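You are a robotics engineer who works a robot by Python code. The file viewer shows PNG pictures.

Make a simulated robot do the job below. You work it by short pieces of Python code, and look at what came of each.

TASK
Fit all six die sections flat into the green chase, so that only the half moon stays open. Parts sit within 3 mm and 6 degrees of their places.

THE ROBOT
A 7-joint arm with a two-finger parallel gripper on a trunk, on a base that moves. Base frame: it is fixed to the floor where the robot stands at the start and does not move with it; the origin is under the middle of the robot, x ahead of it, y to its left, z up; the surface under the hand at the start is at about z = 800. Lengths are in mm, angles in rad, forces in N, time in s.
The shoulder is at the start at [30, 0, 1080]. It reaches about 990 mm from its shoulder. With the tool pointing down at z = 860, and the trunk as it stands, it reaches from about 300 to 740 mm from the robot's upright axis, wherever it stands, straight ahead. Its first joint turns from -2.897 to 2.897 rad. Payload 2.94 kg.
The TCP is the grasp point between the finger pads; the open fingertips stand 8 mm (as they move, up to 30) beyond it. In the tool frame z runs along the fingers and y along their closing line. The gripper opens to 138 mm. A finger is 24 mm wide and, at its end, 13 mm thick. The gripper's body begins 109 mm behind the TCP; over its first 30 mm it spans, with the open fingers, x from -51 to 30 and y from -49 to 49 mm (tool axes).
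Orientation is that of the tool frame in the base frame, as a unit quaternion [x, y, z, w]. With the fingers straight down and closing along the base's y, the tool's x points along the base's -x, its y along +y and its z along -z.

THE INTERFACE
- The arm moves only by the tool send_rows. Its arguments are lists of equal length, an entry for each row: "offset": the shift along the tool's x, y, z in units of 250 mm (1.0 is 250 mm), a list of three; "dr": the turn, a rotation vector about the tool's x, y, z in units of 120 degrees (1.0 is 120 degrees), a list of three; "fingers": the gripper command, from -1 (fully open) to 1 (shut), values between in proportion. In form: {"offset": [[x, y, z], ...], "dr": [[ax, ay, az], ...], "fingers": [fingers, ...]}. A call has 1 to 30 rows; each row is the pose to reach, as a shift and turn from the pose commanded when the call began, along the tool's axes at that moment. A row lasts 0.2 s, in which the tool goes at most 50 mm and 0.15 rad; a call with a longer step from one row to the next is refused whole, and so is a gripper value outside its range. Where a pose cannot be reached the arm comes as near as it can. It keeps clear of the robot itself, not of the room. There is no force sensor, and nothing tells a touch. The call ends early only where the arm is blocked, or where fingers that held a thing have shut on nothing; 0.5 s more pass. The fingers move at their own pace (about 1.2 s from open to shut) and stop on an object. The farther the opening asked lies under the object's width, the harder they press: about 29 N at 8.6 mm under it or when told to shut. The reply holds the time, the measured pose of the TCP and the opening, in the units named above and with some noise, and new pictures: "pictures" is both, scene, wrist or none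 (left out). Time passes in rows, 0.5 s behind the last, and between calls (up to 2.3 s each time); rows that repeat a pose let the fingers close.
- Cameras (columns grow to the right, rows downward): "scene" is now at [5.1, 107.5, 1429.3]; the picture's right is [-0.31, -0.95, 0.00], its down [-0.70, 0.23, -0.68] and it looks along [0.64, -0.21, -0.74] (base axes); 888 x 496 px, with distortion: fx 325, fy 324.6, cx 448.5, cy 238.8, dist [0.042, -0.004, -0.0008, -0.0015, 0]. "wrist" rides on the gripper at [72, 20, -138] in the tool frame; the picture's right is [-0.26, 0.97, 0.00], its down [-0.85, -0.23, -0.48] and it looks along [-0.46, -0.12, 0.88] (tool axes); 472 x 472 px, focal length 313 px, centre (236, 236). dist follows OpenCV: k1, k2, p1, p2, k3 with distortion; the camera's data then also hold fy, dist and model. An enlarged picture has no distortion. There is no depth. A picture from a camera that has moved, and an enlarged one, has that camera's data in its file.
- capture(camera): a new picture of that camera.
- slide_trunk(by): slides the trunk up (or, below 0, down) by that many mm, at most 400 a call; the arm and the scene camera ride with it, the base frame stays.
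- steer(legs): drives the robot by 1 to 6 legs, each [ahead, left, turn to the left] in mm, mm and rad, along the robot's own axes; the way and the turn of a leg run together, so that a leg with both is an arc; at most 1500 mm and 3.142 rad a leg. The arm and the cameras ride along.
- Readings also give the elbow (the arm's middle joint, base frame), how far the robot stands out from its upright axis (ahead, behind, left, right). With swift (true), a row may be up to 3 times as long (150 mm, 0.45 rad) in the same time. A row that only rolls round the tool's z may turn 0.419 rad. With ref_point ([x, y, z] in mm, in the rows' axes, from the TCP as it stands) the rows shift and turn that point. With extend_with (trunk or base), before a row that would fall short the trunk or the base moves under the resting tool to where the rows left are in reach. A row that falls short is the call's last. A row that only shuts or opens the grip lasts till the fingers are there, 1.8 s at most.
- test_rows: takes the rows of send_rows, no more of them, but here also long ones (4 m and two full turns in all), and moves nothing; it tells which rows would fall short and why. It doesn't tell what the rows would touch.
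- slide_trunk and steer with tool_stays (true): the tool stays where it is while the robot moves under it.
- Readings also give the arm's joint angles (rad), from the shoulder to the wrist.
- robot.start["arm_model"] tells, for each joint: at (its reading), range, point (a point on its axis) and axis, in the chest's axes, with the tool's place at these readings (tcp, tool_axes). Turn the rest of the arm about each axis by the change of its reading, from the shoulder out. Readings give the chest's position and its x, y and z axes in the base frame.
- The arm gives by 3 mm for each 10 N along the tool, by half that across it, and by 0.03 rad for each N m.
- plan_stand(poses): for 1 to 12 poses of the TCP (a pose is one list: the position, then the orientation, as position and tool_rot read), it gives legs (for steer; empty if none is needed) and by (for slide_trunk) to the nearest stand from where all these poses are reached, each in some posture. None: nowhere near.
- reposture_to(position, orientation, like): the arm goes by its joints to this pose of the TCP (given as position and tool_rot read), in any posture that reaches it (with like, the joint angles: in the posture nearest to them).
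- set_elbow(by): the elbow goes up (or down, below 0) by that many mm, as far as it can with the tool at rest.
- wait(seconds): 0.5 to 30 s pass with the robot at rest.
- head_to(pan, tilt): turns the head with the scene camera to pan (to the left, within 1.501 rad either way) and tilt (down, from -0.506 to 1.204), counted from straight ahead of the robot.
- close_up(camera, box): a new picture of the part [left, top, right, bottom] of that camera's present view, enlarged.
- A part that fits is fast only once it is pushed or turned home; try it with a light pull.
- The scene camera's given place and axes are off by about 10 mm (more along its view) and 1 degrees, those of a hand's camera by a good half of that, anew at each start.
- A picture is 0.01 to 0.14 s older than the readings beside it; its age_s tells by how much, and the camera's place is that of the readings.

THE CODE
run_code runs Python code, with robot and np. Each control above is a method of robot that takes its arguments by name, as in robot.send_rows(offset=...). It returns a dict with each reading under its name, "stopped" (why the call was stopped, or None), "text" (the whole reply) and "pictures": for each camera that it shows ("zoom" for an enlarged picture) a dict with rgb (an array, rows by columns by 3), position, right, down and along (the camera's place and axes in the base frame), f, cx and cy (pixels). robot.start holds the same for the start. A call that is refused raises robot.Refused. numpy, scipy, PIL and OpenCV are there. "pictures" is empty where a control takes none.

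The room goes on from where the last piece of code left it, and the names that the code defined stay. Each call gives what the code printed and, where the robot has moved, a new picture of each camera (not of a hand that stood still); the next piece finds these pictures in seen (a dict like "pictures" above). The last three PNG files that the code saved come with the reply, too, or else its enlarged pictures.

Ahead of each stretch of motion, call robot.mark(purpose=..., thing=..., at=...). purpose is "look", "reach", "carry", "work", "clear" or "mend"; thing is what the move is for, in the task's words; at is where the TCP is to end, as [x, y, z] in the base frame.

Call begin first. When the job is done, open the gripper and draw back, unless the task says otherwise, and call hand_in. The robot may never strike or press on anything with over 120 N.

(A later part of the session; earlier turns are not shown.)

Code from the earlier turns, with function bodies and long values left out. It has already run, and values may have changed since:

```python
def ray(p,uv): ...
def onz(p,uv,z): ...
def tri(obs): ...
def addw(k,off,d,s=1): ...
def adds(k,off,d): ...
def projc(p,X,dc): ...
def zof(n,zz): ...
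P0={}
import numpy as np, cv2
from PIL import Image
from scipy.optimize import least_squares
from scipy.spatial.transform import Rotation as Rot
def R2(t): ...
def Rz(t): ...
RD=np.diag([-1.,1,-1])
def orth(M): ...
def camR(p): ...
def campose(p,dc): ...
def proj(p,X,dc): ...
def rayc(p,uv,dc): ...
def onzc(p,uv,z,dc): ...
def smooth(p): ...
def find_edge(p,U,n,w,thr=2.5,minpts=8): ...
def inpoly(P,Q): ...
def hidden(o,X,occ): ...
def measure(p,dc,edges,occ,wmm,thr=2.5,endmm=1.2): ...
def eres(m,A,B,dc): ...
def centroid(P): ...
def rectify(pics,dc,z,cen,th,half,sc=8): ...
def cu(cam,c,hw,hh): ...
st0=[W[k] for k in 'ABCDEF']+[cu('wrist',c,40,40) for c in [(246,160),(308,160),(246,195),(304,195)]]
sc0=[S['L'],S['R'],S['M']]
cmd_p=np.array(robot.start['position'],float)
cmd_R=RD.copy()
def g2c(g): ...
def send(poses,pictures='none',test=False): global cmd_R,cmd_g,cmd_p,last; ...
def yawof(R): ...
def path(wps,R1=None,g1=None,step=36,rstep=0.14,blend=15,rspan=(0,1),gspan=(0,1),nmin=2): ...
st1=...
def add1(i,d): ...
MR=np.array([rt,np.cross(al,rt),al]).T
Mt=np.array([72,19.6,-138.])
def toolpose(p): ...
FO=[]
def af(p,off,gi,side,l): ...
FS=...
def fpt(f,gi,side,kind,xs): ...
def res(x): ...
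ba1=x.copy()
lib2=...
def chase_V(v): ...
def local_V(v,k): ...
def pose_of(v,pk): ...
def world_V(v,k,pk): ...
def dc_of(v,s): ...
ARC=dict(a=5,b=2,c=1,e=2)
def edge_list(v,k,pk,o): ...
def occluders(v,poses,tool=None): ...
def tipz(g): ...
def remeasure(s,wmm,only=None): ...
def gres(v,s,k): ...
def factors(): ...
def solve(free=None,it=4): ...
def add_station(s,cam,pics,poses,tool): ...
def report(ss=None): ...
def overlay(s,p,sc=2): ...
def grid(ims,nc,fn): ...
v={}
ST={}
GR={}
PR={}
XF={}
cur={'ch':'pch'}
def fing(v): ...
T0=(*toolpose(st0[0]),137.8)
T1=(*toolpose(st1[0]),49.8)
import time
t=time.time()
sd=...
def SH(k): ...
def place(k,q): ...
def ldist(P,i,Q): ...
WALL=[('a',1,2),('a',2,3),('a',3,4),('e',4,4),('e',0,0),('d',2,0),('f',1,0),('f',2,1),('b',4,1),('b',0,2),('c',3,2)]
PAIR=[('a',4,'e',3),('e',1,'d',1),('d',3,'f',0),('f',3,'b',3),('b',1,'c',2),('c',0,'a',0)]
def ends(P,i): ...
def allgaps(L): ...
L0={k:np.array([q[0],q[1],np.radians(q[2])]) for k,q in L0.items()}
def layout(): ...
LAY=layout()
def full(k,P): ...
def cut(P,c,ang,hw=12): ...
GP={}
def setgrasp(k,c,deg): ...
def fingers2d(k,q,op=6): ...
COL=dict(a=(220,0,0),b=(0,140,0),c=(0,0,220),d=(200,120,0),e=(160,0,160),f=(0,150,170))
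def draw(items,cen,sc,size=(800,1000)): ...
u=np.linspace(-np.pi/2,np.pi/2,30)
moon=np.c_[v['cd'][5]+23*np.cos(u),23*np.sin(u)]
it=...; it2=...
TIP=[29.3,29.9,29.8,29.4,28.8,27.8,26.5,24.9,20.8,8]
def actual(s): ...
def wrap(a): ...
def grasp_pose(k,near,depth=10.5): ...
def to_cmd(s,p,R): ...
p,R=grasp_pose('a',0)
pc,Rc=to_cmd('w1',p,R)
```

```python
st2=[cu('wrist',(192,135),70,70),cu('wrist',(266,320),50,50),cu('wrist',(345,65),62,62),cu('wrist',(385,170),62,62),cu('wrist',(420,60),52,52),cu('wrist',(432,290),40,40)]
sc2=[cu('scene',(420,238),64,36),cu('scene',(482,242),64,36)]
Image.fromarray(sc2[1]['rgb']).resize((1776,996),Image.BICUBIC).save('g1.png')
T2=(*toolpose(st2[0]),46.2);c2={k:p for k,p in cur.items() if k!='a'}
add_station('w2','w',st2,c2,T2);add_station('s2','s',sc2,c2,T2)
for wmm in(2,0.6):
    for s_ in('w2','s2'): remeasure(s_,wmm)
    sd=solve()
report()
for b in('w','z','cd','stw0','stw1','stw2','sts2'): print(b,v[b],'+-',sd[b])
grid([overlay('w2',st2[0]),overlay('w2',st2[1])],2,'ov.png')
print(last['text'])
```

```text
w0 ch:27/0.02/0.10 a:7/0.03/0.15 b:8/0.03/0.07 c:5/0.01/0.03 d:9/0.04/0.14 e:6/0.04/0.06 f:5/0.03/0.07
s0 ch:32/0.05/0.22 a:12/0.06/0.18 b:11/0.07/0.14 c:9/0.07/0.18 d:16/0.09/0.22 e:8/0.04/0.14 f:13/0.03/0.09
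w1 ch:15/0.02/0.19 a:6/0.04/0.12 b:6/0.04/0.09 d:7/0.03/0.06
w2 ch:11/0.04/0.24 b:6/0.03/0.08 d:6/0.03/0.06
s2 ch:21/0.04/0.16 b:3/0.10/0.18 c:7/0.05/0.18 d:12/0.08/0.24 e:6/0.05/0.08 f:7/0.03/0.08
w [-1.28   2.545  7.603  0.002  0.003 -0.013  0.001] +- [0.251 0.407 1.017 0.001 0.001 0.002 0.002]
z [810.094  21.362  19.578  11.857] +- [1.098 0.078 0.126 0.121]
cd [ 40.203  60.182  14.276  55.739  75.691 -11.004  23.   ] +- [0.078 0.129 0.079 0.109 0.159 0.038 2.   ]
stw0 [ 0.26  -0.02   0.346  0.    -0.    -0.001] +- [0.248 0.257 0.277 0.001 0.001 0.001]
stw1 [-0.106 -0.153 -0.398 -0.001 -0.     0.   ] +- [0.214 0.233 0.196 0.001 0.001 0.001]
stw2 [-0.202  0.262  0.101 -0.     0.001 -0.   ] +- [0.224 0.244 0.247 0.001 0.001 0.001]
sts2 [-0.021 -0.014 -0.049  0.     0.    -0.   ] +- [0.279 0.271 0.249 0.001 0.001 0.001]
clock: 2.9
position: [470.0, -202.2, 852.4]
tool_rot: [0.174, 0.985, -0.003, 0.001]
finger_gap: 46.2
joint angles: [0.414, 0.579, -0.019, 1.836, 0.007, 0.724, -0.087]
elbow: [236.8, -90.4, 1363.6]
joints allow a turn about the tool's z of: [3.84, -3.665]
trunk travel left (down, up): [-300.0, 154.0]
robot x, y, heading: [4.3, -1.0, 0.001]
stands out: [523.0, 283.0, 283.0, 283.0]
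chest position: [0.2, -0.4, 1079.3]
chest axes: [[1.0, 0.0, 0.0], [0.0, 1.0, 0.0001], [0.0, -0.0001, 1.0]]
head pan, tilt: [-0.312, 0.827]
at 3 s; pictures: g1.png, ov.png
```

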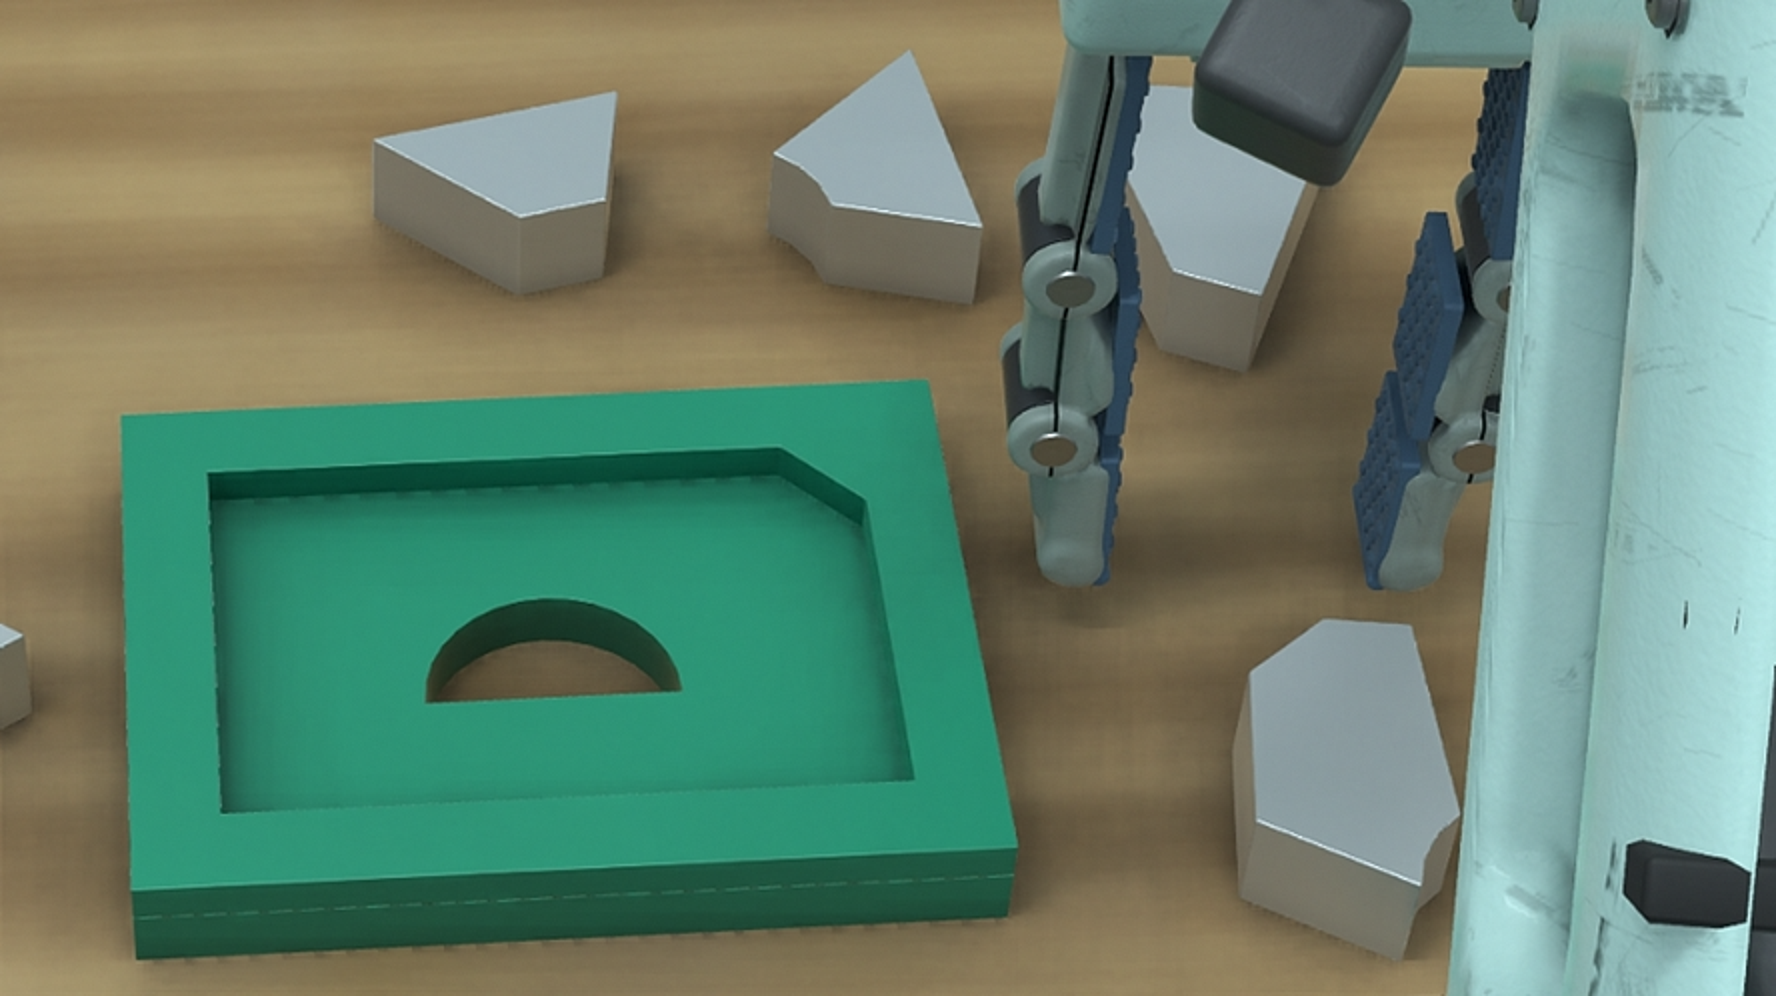

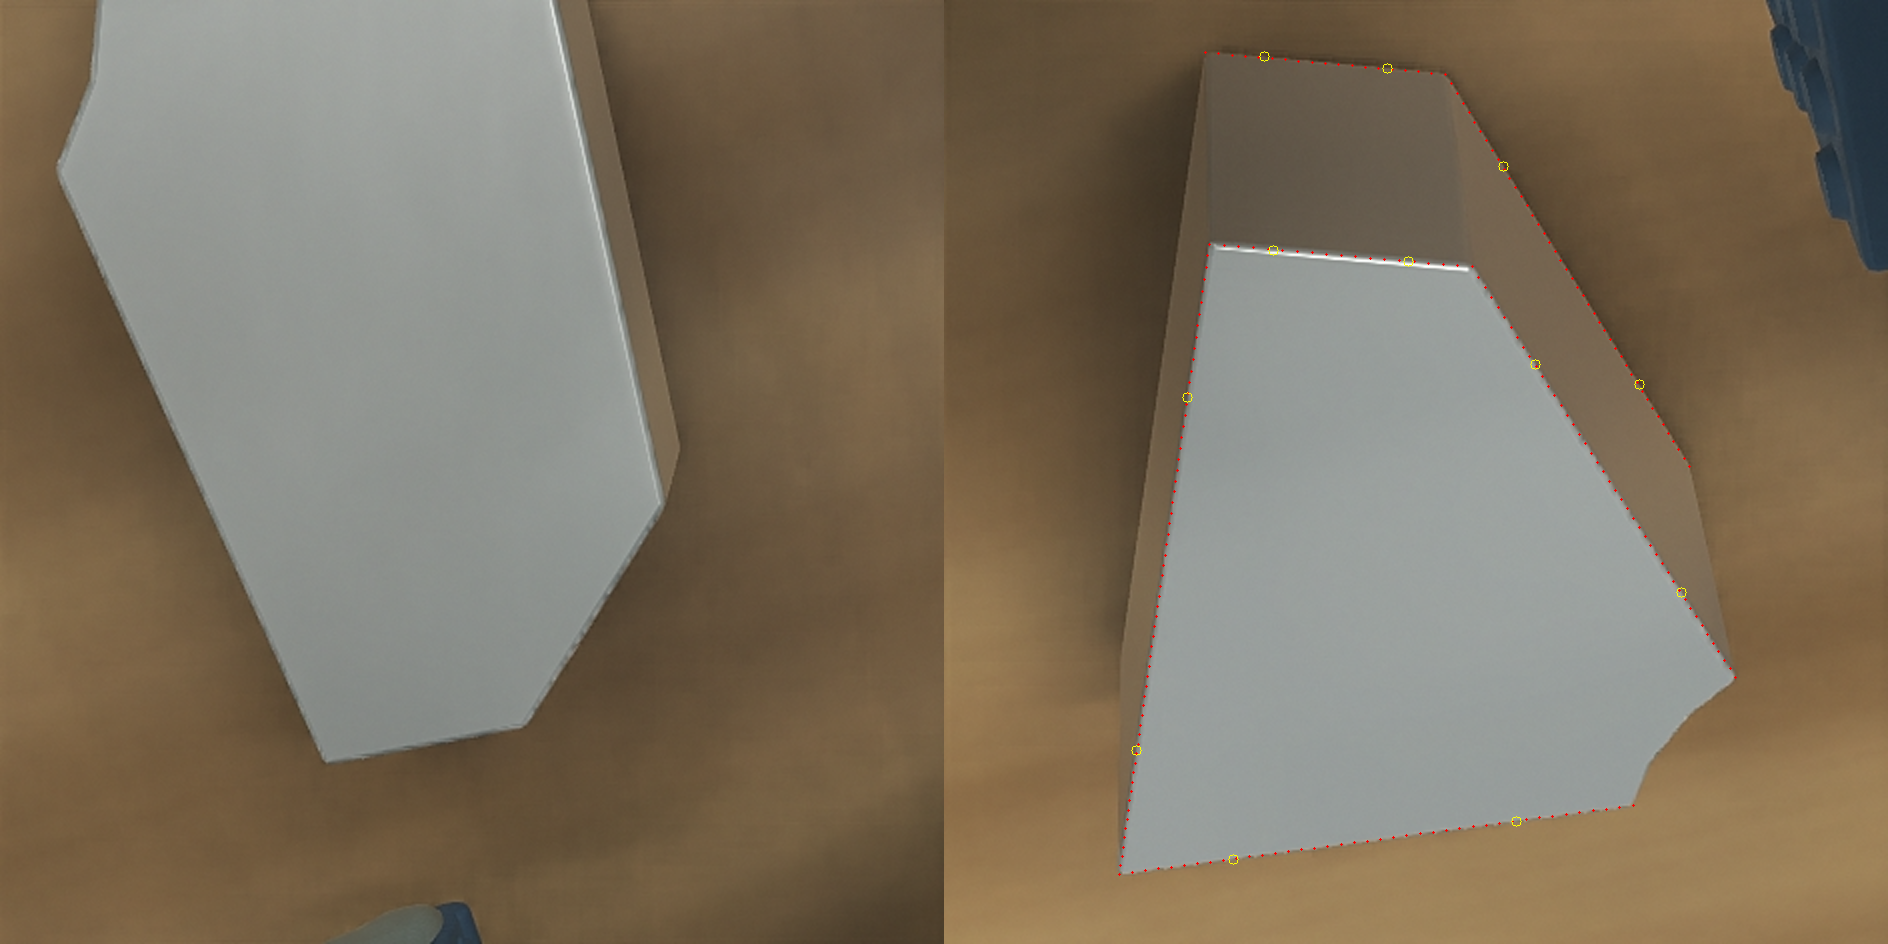

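```python
r=robot.capture(camera='wrist')
def fit2d(k,idx,Q):
    P=SH(k)[idx];a,b=P-P.mean(0),Q-Q.mean(0);th=np.arctan2((a[:,0]*b[:,1]-a[:,1]*b[:,0]).sum(),(a*b).sum());t=Q.mean(0)-R2(th)@P.mean(0)
    print('fit res',abs(P@R2(th).T+t-Q).max());return np.r_[t,th]
zt=v['z'][0]+v['z'][1]
q=fit2d('a',[2,3,4,5],onzc(st2[0],np.array([(664,507),(526,726),(325,763),(57,167)])/2,zt,dc_of(v,'w2'))[:,:2]);print(q,np.degrees(q[2]))
q2=fit2d('a',[0,1,2,3,4,5],onzc(sc2[1],np.array([(1421,885),(1256,820),(1250,672),(1324,619),(1413,625),(1459,812)])/2,zt,dc_of(v,'s2'))[:,:2]);print(q2,np.degrees(q2[2]))
v['p1a']=q;cur['a']='p1a'
u=proj(r['pictures']['wrist'],np.r_[q[:2],zt],dc_of(v,'w2'))[0]
pa=cu('wrist',u,80,80);print(pa['position'],st2[0]['position'])
ST['w2']['pics'].append(pa)
for s_ in('w2','s2'): ST[s_]['poses']['a']='p1a';remeasure(s_,0.8)
sd=solve();report(['w2','s2']);print(v['p1a'],v['p1a']-v['p0a'])
grid([overlay('w2',pa)],1,'ov.png')
```

```text
fit res 0.1796923362589382
[ 413.818 -197.746    0.003] 0.17583425359655647
fit res 0.4734431204789189
[ 413.902 -198.136    0.005] 0.2851608931120212
[ 409.3 -158.3  989.9] [ 409.3 -158.3  989.9]
w2 ch:11/0.05/0.20 b:6/0.04/0.08 d:6/0.03/0.08 a:9/0.05/0.08
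s2 ch:21/0.04/0.17 b:3/0.09/0.20 c:7/0.05/0.19 d:12/0.08/0.25 e:6/0.05/0.09 f:7/0.03/0.09 a:7/0.09/0.17
[ 413.69  -198.055    0.011] [-54.582   4.345   0.012]
at 3 s; pictures: ov.png
```

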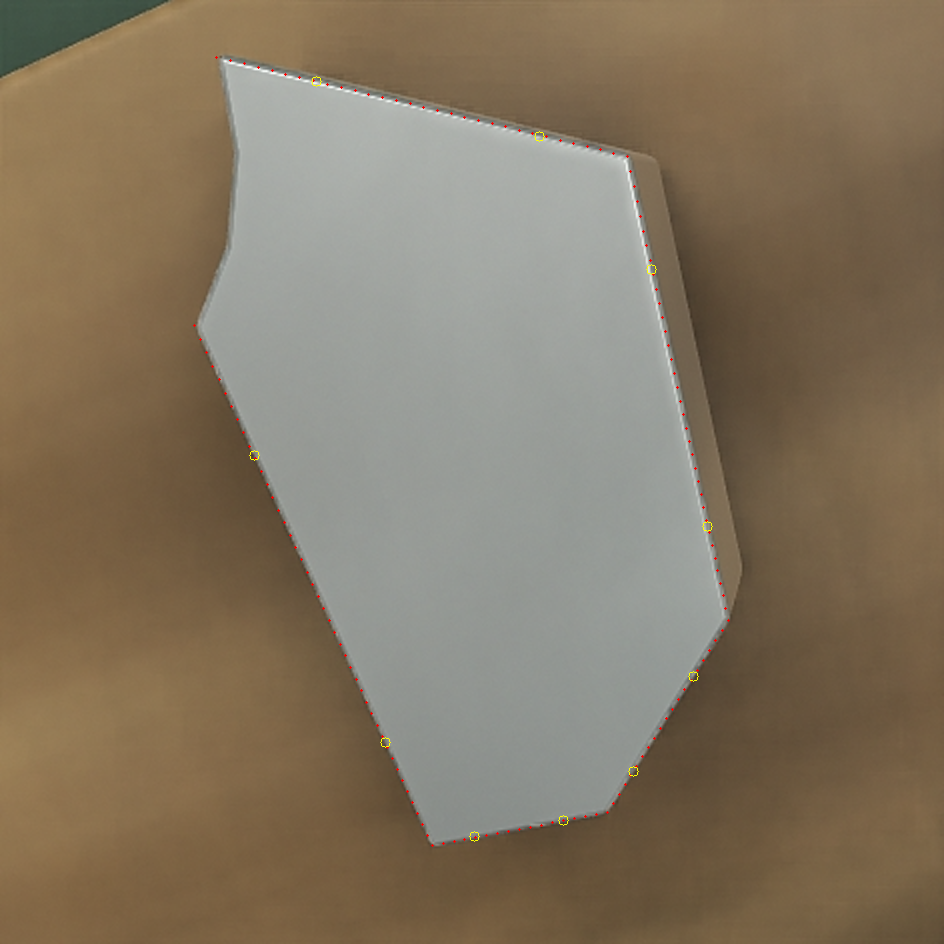

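```python
p,R=grasp_pose('a',0);pc,Rc=to_cmd('w2',p,R);print(p,pc,actual('w2')[0])
Fq=fingers2d('a',v['p1a']);O=world_V(v,'ch','pch')[10:14,:2];print('finger to chase',ldist(O,3,np.vstack(Fq)).min())
robot.mark(purpose='mend',thing='die section (with the chamfered corner)',at=p.round(1).tolist())
r=send(path([cmd_p+[-10,0,22],pc+[0,0,22],pc],Rc,46,step=25,blend=7))
```

```text
[ 416.031 -197.954  850.647] [ 416.73  -198.942  850.628] [ 470.461 -202.58   852.294]
finger to chase 23.39908313390273
rows 5 stopped None t 4.4 pos [416.4, -198.3, 849.7] err [-0.33   0.642 -0.928] rot err deg [-0.103  0.126 -0.13 ] gap 46.2 q [0.463, 0.485, -0.017, 2.019, 0.017, 0.637, -0.152]
at 4 s; pictures: scene, wrist
```

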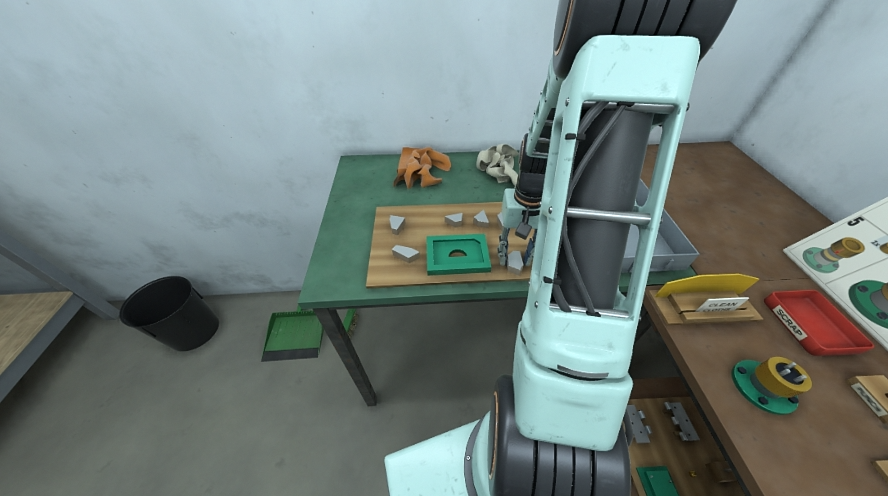

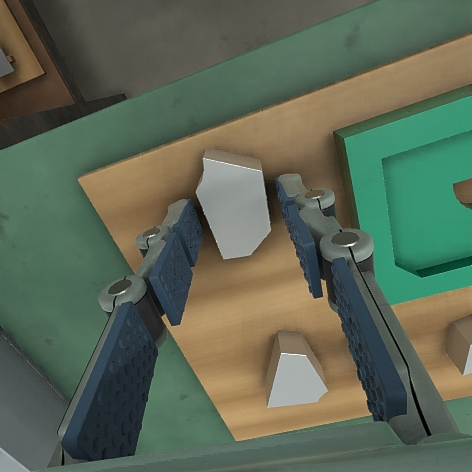

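```python
lib3=r'''
_remeasure0=remeasure
def remeasure(s,wmm,only=None):
    _remeasure0(s,wmm,only); T=ST[s]; o,_=campose(T['pics'][0],dc_of(v,s))
    for k,pk in T['poses'].items():
        if (s,k) not in GR or (only and k not in only): continue
        G=GR[(s,k)];V=world_V(v,k,pk);n=len(V)//2;fb=[]
        for m in G['ms']:
            i,j=m['key'];nn=np.cross([0,0,1],V[j]-V[i]);d=o-(V[i]+V[j])/2;D=np.linalg.norm(d)
            fb.append(min(1,m['p']['f']/D/6) if (k!='ch' and i<n and nn@d>0) else 0)
        G['fb']=np.repeat(fb,2);G['sg']=np.hypot(G['sg'],0.08*G['fb'])
_gres0=gres
def gres(v,s,k): G=GR[(s,k)]; return _gres0(v,s,k)+BV*G['fb']/G['sg']
def tiles(poses,half=55,maxn=10):
    p0=cu('wrist',(236,236),236,236);pts=[]
    for k,pk in poses.items():
        for A,B in edge_list(v,k,pk,np.array(p0['position'])).values():
            X=A+np.linspace(0,1,int(np.linalg.norm(B-A)/2)+2)[:,None]*(B-A);X=X[(X-p0['position'])@p0['along']>40]
            if len(X): pts.append(proj(p0,X,v['w']))
    U=np.vstack(pts);U=U[((U>2)&(U<470)).all(1)];C=np.array([(a,b) for a in np.linspace(half,472-half,25) for b in np.linspace(half,472-half,25)]);out=[]
    while len(U)>4 and len(out)<maxn:
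        M=(abs(U[None]-C[:,None])<half-6).all(2);i=M.sum(1).argmax()
        if M[i].sum()<5: break
        c=(U[M[i]].min(0)+U[M[i]].max(0))/2;out.append(cu('wrist',c,half,half));U=U[~M[i]]
    return out or [p0]
def pose6(R,t):
    psi=np.arctan2(R[1,0]-R[0,1],R[0,0]+R[1,1]);rv=Rot.from_matrix(R@Rz(-psi)).as_rotvec();return np.r_[t,rv[:2],psi]
def look(held=None,scene=True,wins=(2.0,0.9,0.5),sig=(1.0,0.02),loose=()):
    """pictures only: fit the tool, the held section and any newly set section"""
    global NS,HOLD
    NS+=1;s='w%d'%NS;p0=cu('wrist',(236,236),236,236);tp=toolpose(p0);T=(*tp,last['finger_gap']);free=['st'+s]+[cur[k] for k in loose];ss=[s]
    if held:
        pk='h%d'%NS+held;v[pk]=pose6(tp[1]@HOLD[0],tp[0]+tp[1]@HOLD[1]);PR[pk]=(v[pk].copy(),np.r_[[sig[0]]*3,sig[1],sig[1],0.05]);cur[held]=pk;free.append(pk)
    add_station(s,'w',tiles(cur),cur,T)
    if scene:
        ss.append('s%d'%NS);u=proj(robot.start['pictures']['scene'],tp[0]-[0,0,30],v['s'])[0];ps=[cu('scene',(459,250),64,36)]
        if abs(u[0]-459)>45 or abs(u[1]-250)>24: ps.append(cu('scene',u,64,36))
        add_station(ss[1],'s',ps,cur,T);free.append('st'+ss[1])
    for w in wins:
        for q in ss:
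            if q[0]=='w' or w<1.2: remeasure(q,w)
        sd=solve(free,3)
    report(ss);pa,Ra=actual(s)
    print(s,'tool',pa,'off cmd',pa-cmd_p,'rot off',np.degrees(Rot.from_matrix(Ra@cmd_R.T).as_rotvec()),'st',v['st'+s][:3],np.degrees(v['st'+s][3:]))
    if held:
        R,t=pose_of(v,pk);H=(Ra.T@R,Ra.T@(t-pa))
        print(' held',v[pk][:3],'tilt,yaw',np.degrees(v[pk][3:]),'sd',sd[pk][:3],np.degrees(sd[pk][3:]),'| change in hand',H[1]-HOLD[1],np.degrees(Rot.from_matrix(H[0]@HOLD[0].T).as_rotvec()));HOLD=H
    return s
def sethold(s,k):
    global HOLD
    pa,Ra=actual(s);R,t=pose_of(v,cur[k]);HOLD=(Ra.T@R,Ra.T@(t-pa))
def show(s,c=(236,210),half=105):
    a=overlay(s,cu('wrist',c,half,half));q='s'+s[1:]
    if q in ST:
        b=overlay(q,ST[q]['pics'][-1])[26:970,416:1360];a=np.hstack([a,b])
    Image.fromarray(a).save('ov.png')
'''
open('lib3.py','w').write(lib3); exec(lib3)
BV=0.1;NS=2
for s_ in ST: remeasure(s_,0.6)
s=look()
sd=solve(it=2)
for b in('w','z','cd'): print(b,v[b],'+-',sd[b])
p,R=grasp_pose('a',0);pa,Ra=actual(s);e=(p-pa)@Ra;print('grasp error in tool axes',e,np.degrees(yawof(R)-yawof(Ra)))
if abs(e[1])<1.5 and abs(e[0])<3 and abs(e[2])<2:
    sethold(s,'a')
    robot.mark(purpose='reach',thing='die section (with the chamfered corner)',at=pa.round(1).tolist())
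    r=send([(cmd_p,cmd_R,GP['a']['w']-9)])
    s=look('a');show(s)
```

```text
w3 ch:26/0.04/0.10 a:9/0.05/0.24 b:7/0.07/0.15 c:1/0.16/0.20 d:7/0.05/0.18
s3 ch:21/0.04/0.20 a:14/0.05/0.20 b:3/0.02/0.03 c:4/0.13/0.22 d:6/0.10/0.26 e:3/0.05/0.08 f:6/0.05/0.09
w3 tool [ 416.595 -198.199  849.65 ] off cmd [-0.135  0.743 -0.978] rot off [-0.117  0.059 -0.048] st [0.043 0.53  0.139] [ 0.017  0.008 -0.068]
w [-1.144  2.756  7.611  0.004  0.003 -0.014  0.001] +- [0.229 0.389 1.006 0.001 0.001 0.002 0.002]
z [809.942  21.248  19.497  11.795] +- [1.056 0.066 0.094 0.091]
cd [ 40.191  60.155  14.208  55.715  75.711 -11.024  23.   ] +- [0.071 0.115 0.053 0.099 0.143 0.035 2.   ]
grasp error in tool axes [ 0.646  0.076 -0.977] 0.10287504915283016
rows 1 stopped None t 5.1 pos [416.4, -198.1, 849.7] err [-0.33   0.842 -0.928] rot err deg [-0.103  0.126 -0.13 ] gap 34.4 q [0.463, 0.485, -0.017, 2.019, 0.017, 0.637, -0.152]
w4 ch:29/0.04/0.12 a:9/0.02/0.20 b:7/0.13/0.21 c:3/0.32/0.46 d:7/0.09/0.11
s4 ch:21/0.04/0.19 a:10/0.08/0.15 b:3/0.07/0.09 c:4/0.09/0.16 d:5/0.06/0.11 e:3/0.02/0.07 f:6/0.03/0.06
w4 tool [ 416.424 -198.084  849.669] off cmd [-0.306  0.859 -0.959] rot off [-0.074  0.093  0.001] st [-0.144  0.553  0.051] [ 0.064  0.044 -0.103]
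 held [ 413.947 -197.906  809.552] tilt,yaw [ 1.038 -0.998  0.844] sd [0.111 0.127 0.165] [0.32  0.257 0.15 ] | change in hand [-0.466  0.125  0.424] [-1.285 -0.656 -0.259]
at 5 s; pictures: scene, wrist, ov.png
```

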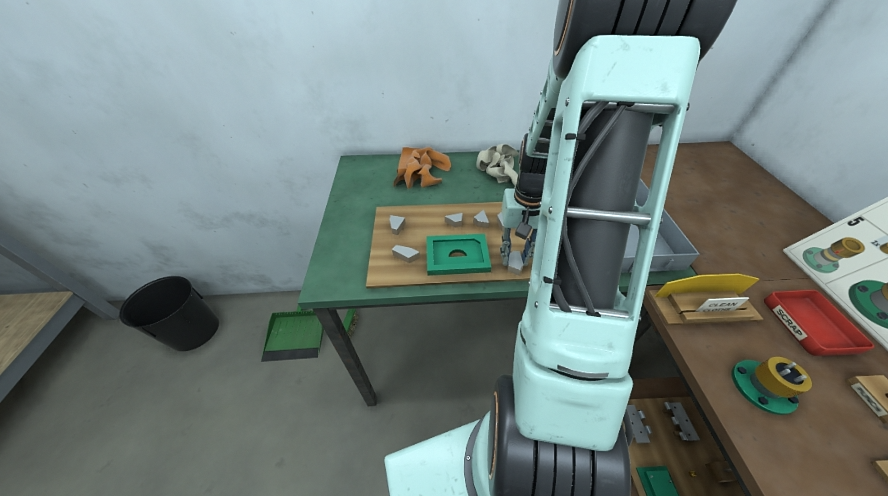

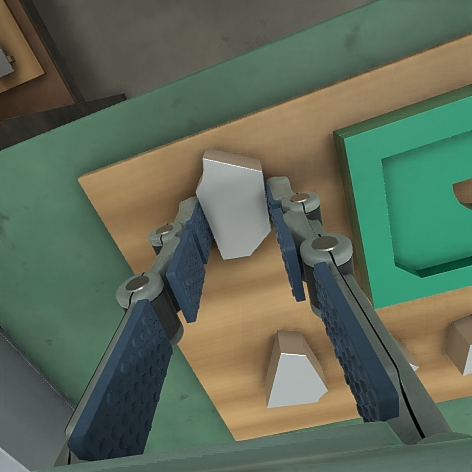

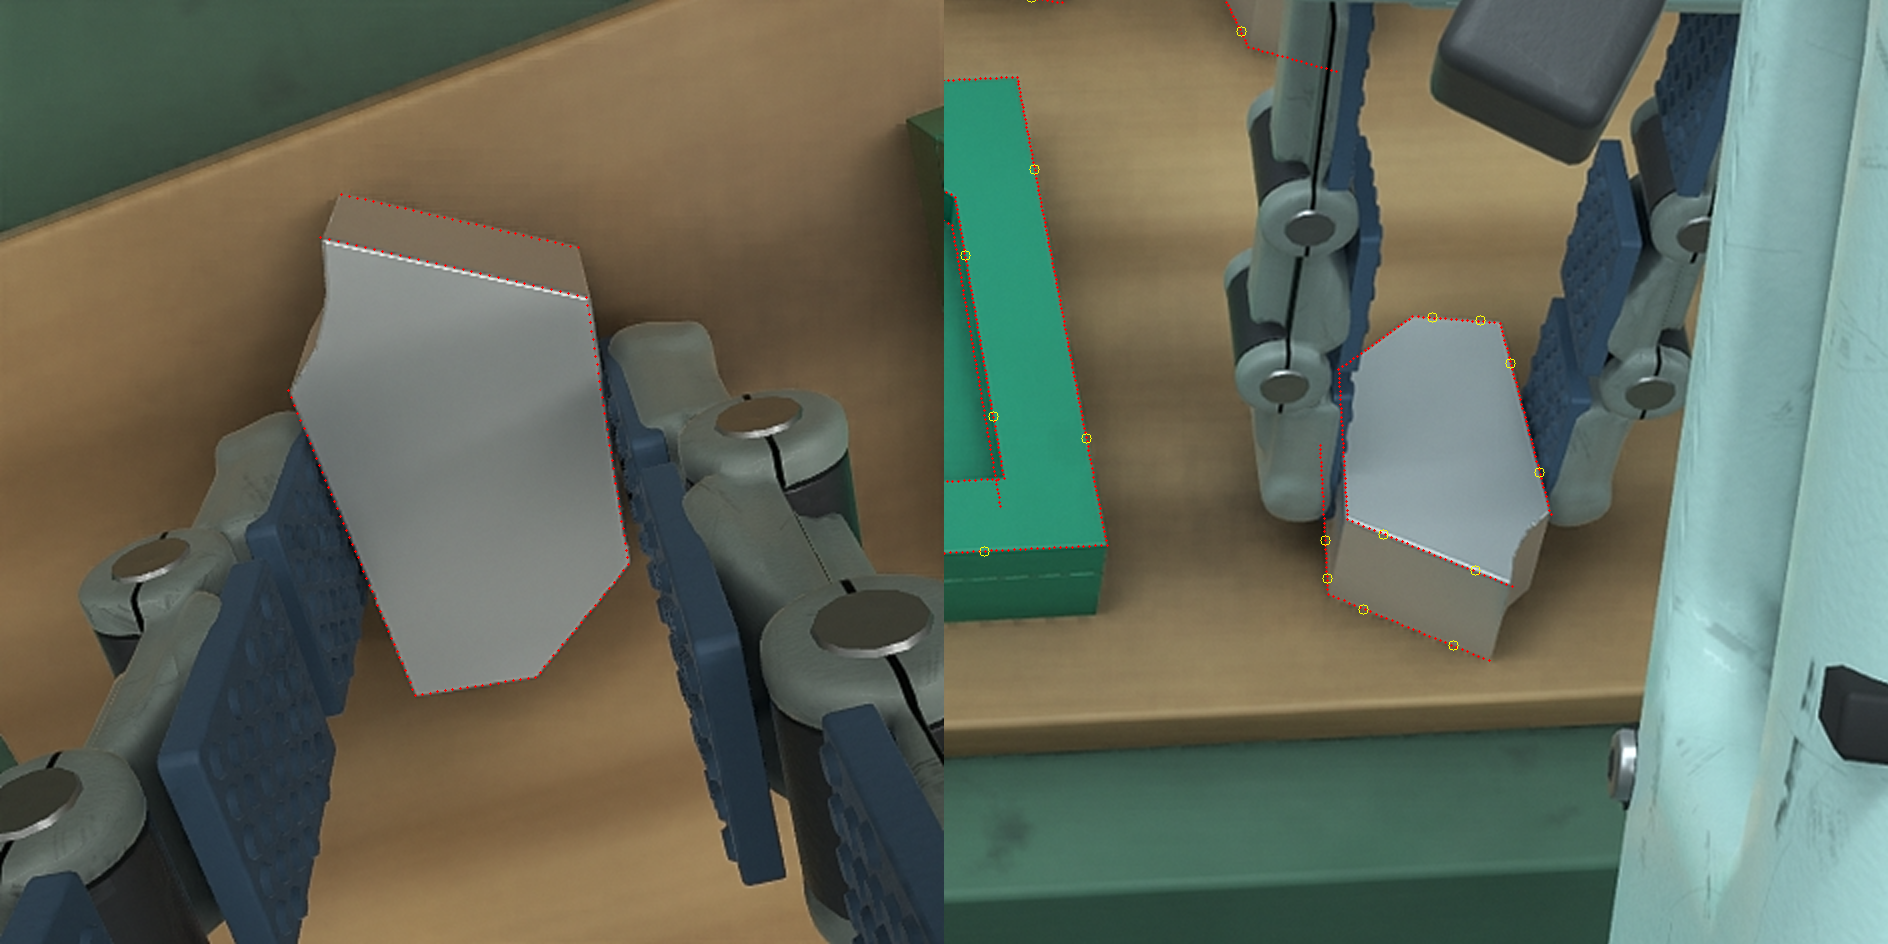

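```python
v['p2a']=v['p1a'].copy()
for q in('w4','s4'): ST[q]['poses']['a']='p2a'
cur['a']='p2a';del v['h4a'],PR['h4a']
sd=solve(['p2a','stw4','sts4']);print(v['p2a']-v['p1a'])
def detail(s,k):
    G=GR[(s,k)];r=(gres(v,s,k)*G['sg']).reshape(-1,2)
    for m,e,fb in zip(G['ms'],r,G['fb'][::2]): print(s,k,m['key'],e,m['n'],round(m['g']),round(fb,1))
detail('w4','a');detail('s4','a');detail('w4','b');detail('w4','c');detail('w4','ch')
za=cu('wrist',(243,175),36,36);zb=cu('wrist',(243,235),36,36)
grid([cv2.resize(z['rgb'],None,fx=2,fy=2,interpolation=cv2.INTER_CUBIC) for z in(za,zb)]+[overlay('w4',z) for z in(za,zb)],2,'ov.png')
```

```text
[ 0.063 -0.145  0.001]
w4 a (0, 1) [-0.066 -0.07 ] 60 57 1
w4 a (6, 7) [0.134 0.136] 57 20 0
w4 a (1, 2) [-0.204 -0.198] 43 42 0
w4 a (2, 3) [0.023 0.015] 23 42 0
w4 a (4, 5) [-0.04  -0.027] 53 41 0
w4 a (1, 2) [-0.199 -0.183] 38 48 0
w4 a (2, 3) [0.029 0.011] 34 48 0
w4 a (3, 4) [0.001 0.019] 29 51 0
w4 a (4, 5) [-0.042 -0.034] 65 44 0
s4 a (0, 1) [0.119 0.103] 22 64 0.5
s4 a (6, 7) [0.048 0.048] 21 16 0.0
s4 a (7, 8) [0.144 0.19 ] 8 33 0.0
s4 a (3, 4) [0.07  0.099] 10 37 0.0
s4 a (4, 5) [-0.01  -0.069] 17 54 0.0
s4 a (0, 1) [0.142 0.126] 22 66 0.5
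s4 a (6, 7) [0.072 0.108] 21 15 0.0
s4 a (7, 8) [0.198 0.168] 8 31 0.0
s4 a (3, 4) [0.064 0.104] 10 37 0.0
s4 a (4, 5) [-0.061 -0.115] 24 54 0.0
w4 b (0, 1) [0.039 0.039] 27 86 1.0
w4 b (5, 6) [0.067 0.07 ] 24 25 0.0
w4 b (1, 2) [0.152 0.195] 45 39 0.9
w4 b (6, 7) [0.155 0.195] 43 29 0.0
w4 b (3, 4) [0.067 0.055] 54 26 0.0
w4 b (4, 0) [-0.122 -0.108] 60 42 0.9
w4 b (9, 5) [-0.123 -0.128] 59 22 0.0
w4 c (3, 0) [0.378 0.471] 16 5 0
w4 c (3, 0) [0.125 0.343] 40 6 0
w4 c (3, 0) [0.143 0.315] 38 5 0
w4 ch (2, 3) [-0.047 -0.043] 57 44 0
w4 ch (7, 8) [0.004 0.013] 63 17 0
w4 ch (3, 4) [-0.024 -0.016] 31 32 0
w4 ch (8, 9) [-0.041 -0.025] 23 5 0
w4 ch (4, 0) [-0.067 -0.068] 12 31 0
w4 ch (12, 13) [-0.049 -0.041] 114 37 0
w4 ch (13, 10) [-0.093 -0.029] 70 29 0
w4 ch (0, 1) [-0.018  0.048] 56 12 0
w4 ch (4, 0) [-0.027  0.006] 56 13 0
w4 ch (10, 11) [-0.115 -0.075] 116 26 0
w4 ch (13, 10) [0.039 0.087] 70 28 0
w4 ch (2, 3) [-0.047 -0.044] 41 47 0
w4 ch (7, 8) [-0.002  0.013] 49 19 0
w4 ch (3, 4) [-0.029 -0.018] 31 34 0
w4 ch (8, 9) [-0.022 -0.038] 21 6 0
w4 ch (4, 0) [-0.066 -0.034] 89 15 0
w4 ch (12, 13) [-0.052 -0.052] 29 39 0
w4 ch (13, 10) [-0.046  0.026] 126 32 0
w4 ch (0, 1) [-0.014 -0.036] 74 12 0
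w4 ch (4, 0) [-0.02   0.006] 35 13 0
w4 ch (10, 11) [-0.109 -0.057] 137 25 0
w4 ch (18, 19) [0.084 0.082] 20 29 0
w4 ch (2, 3) [-0.043 -0.036] 58 42 0
w4 ch (7, 8) [0.006 0.019] 65 16 0
w4 ch (3, 4) [-0.024 -0.009] 31 30 0
w4 ch (8, 9) [-0.022 -0.018] 20 5 0
w4 ch (4, 0) [-0.071 -0.046] 70 14 0
w4 ch (12, 13) [-0.043 -0.034] 115 36 0
w4 ch (13, 10) [-0.088 -0.025] 76 28 0
at 5 s; pictures: ov.png
```

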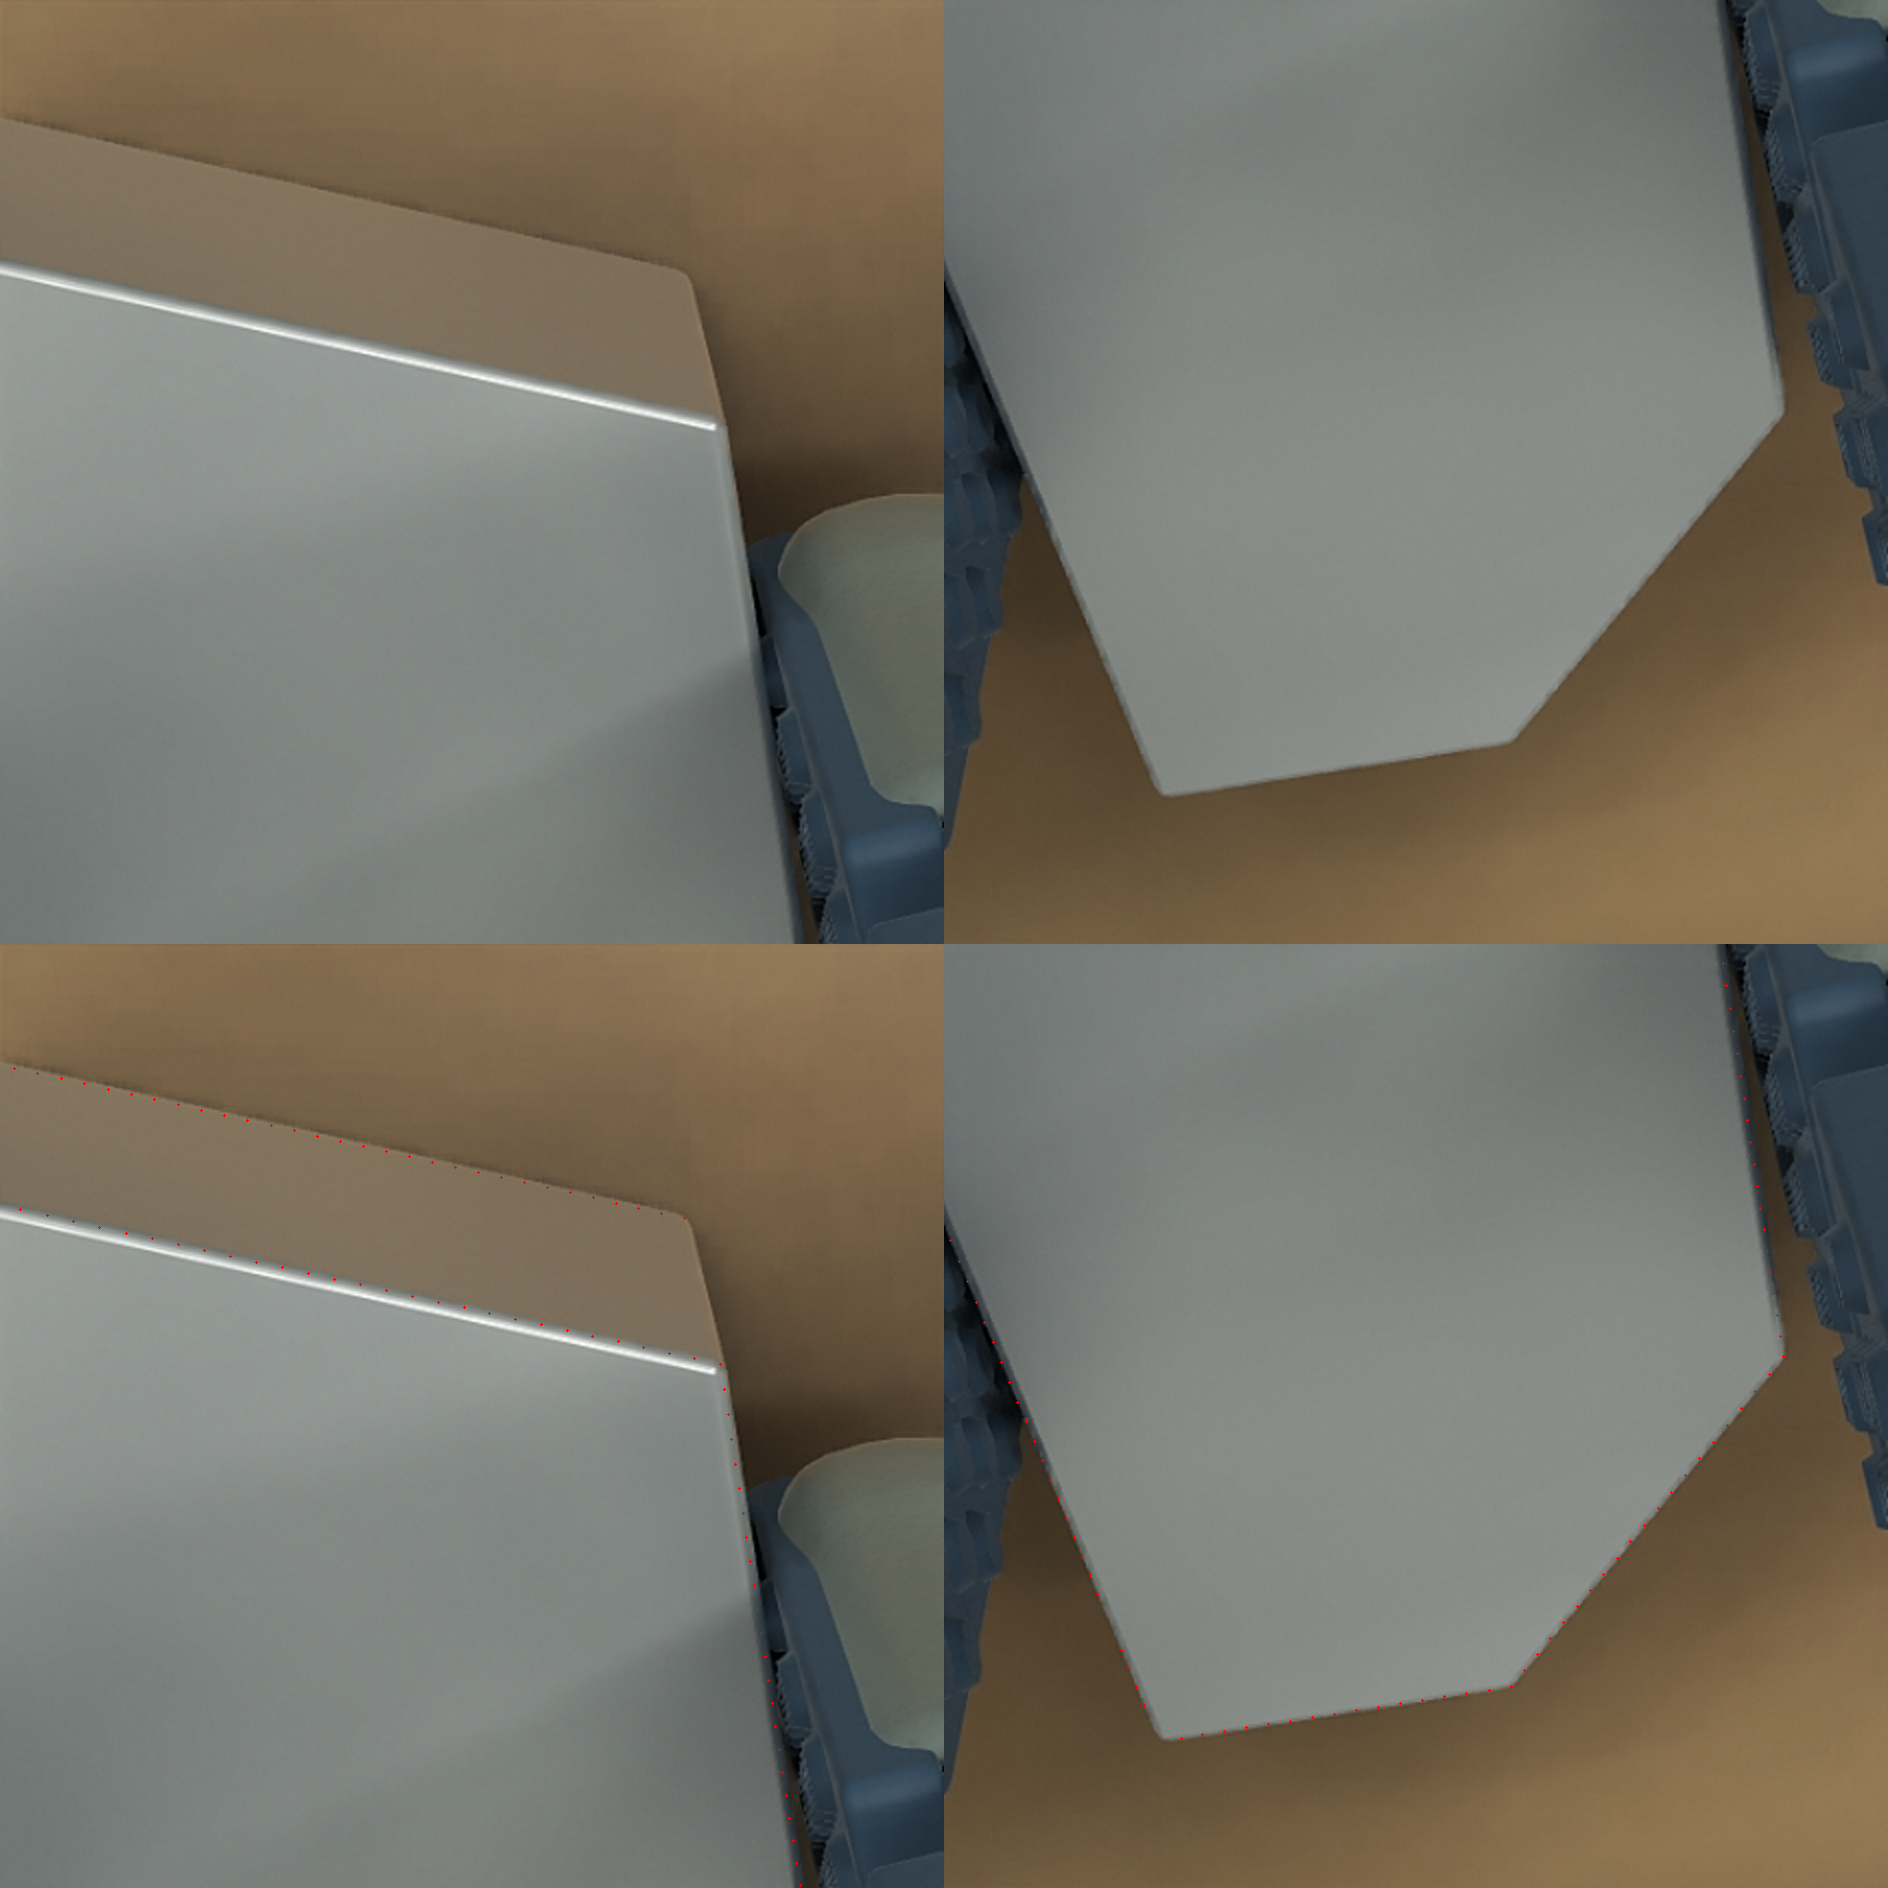

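```python
_remeasure1=remeasure
def remeasure(s,wmm,only=None):
    _remeasure1(s,wmm,only)
    for k in ST[s]['poses']:
        if (s,k) not in GR or (only and k not in only): continue
        G=GR[(s,k)];keys=[m['key'] for m in G['ms']]
        G['sg']=np.hypot(G['sg'],0.0 if k=='ch' else 0.06)*np.repeat([np.sqrt(keys.count(m['key']))*(4 if m['g']<7 else 1) for m in G['ms']],2)
for s_ in ST: remeasure(s_,0.5)
sd=solve(it=3);report()
for b in('w','z','cd','pch'): print(b,v[b],'+-',sd[b])
LAY=layout();sethold('w4','a')
def target(k,h,d=(0,0,0)):
    """tool pose that puts the held section at its place, h above the pocket floor"""
    q=LAY[k]+np.array(d);c=v[cur['ch']];t=np.r_[c[:2]+R2(c[2])@q[:2],v['z'][0]+v['z'][3]+h];R=Rz(c[2]+q[2])@HOLD[0].T
    return t-R@HOLD[1],R
def inchase(k,top=False):
    R,t=pose_of(v,cur[k]);c=v[cur['ch']];return np.r_[(t[:2]-c[:2])@R2(c[2]),pose6(R,t)[5]-c[2]]
placed=[]
def status(k=None):
    L={m:inchase(m) for m in placed+([k] if k and k not in placed else [])}
    for m in L:
        if k in(None,m): print(m,'from its place',L[m][:2]-LAY[m][:2],'deg',round(np.degrees(wrap(L[m][2]-LAY[m][2])),2),'above floor',round(pose_of(v,cur[m])[1][2]-v['z'][0]-v['z'][3],2))
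    print({n:g.round(2).tolist() for n,g in allgaps(L).items() if k is None or k in n})
NAME=dict(a='die section (with the chamfered corner)',e='die section (near right corner)',c='die section (far middle)',b='die section (far left corner)',d='die section (near middle)',f='die section (near left corner)')
p,R=target('a',11.5);pc,Rc=to_cmd('w4',p,R);zc=cmd_p[2]+36
pl=path([np.r_[cmd_p[:2],zc],np.r_[pc[:2],zc],pc],Rc,step=30,blend=8,rspan=(.12,.93))
print(len(pl),send(pl,test=True))
robot.mark(purpose='carry',thing=NAME['a'],at=target('a',0)[0].round(1).tolist())
r=send(pl)
s=look('a',sig=(0.6,0.004));status('a');show(s,half=130)
```

```text
w0 ch:27/0.02/0.09 a:7/0.04/0.11 b:8/0.03/0.05 c:5/0.01/0.04 d:9/0.04/0.14 e:6/0.03/0.06 f:4/0.03/0.08
s0 ch:32/0.04/0.22 a:12/0.04/0.12 b:11/0.07/0.13 c:9/0.08/0.15 d:16/0.08/0.21 e:8/0.03/0.13 f:13/0.03/0.09
w1 ch:15/0.05/0.20 a:6/0.03/0.14 b:6/0.04/0.07 d:7/0.02/0.06
w2 ch:11/0.04/0.22 b:6/0.02/0.06 d:6/0.03/0.11 a:9/0.05/0.10
s2 ch:21/0.04/0.17 b:3/0.07/0.21 c:7/0.05/0.15 d:12/0.07/0.24 e:6/0.03/0.08 f:7/0.02/0.07 a:7/0.05/0.15
w3 ch:26/0.03/0.06 a:9/0.04/0.24 b:7/0.04/0.07 c:1/0.16/0.20 d:7/0.02/0.12
s3 ch:21/0.04/0.20 a:14/0.05/0.15 b:3/0.06/0.09 c:4/0.09/0.17 d:6/0.07/0.24 e:3/0.02/0.03 f:6/0.03/0.06
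w4 ch:29/0.03/0.06 a:9/0.05/0.15 b:7/0.04/0.07 c:3/0.47/0.60 d:7/0.02/0.09
s4 ch:21/0.03/0.19 a:10/0.08/0.23 b:3/0.09/0.11 c:4/0.10/0.18 d:5/0.07/0.12 e:3/0.02/0.04 f:6/0.03/0.06
w [-1.144  2.812  7.362  0.004  0.003 -0.013  0.002] +- [0.229 0.388 1.013 0.001 0.001 0.002 0.002]
z [809.971  21.275  19.54   11.84 ] +- [1.05  0.069 0.106 0.106]
cd [ 40.169  60.132  14.206  55.668  75.675 -11.036  23.   ] +- [0.073 0.117 0.066 0.101 0.143 0.041 2.   ]
pch [485.075 -75.363  -0.258] +- [0.476 0.338 0.002]
wall gap, seam [0.703 0.627] max res 0.0623312299200639
13 every row is in reach
rows 13 stopped None t 8.1 pos [500.1, -115.2, 874.0] err [ 0.539 -0.517  0.032] rot err deg [-0.154  0.017  0.362] gap 34.4 q [-0.007, 0.553, -0.312, 1.833, 0.225, 0.784, 1.333]
w5 ch:14/0.04/0.16 a:10/0.07/0.18 b:4/0.05/0.10 c:6/0.04/0.10 d:6/0.05/0.12
s5 ch:8/0.07/0.27 a:3/0.06/0.15 d:6/0.06/0.18 e:3/0.03/0.05 f:6/0.04/0.06
w5 tool [ 500.324 -114.59   874.608] off cmd [0.763 0.093 0.64 ] rot off [-0.134 -0.093  0.367] st [ 0.734  0.513 -1.541] [-0.027 -0.018 -0.034]
 held [ 500.069 -111.737  834.991] tilt,yaw [ -0.132  -0.373 -80.496] sd [0.081 0.106 0.139] [0.191 0.205 0.237] | change in hand [ 0.092  0.05  -0.028] [-0.15  0.06 -0.08]
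a from its place [ 1.618 -0.56 ] deg 0.54 above floor 13.18
{'a-w2': [-0.73, -1.01], 'a-w3': [-0.86, -1.06], 'a-w4': [0.23, 0.09]}
at 8 s; pictures: scene, wrist, ov.png
```

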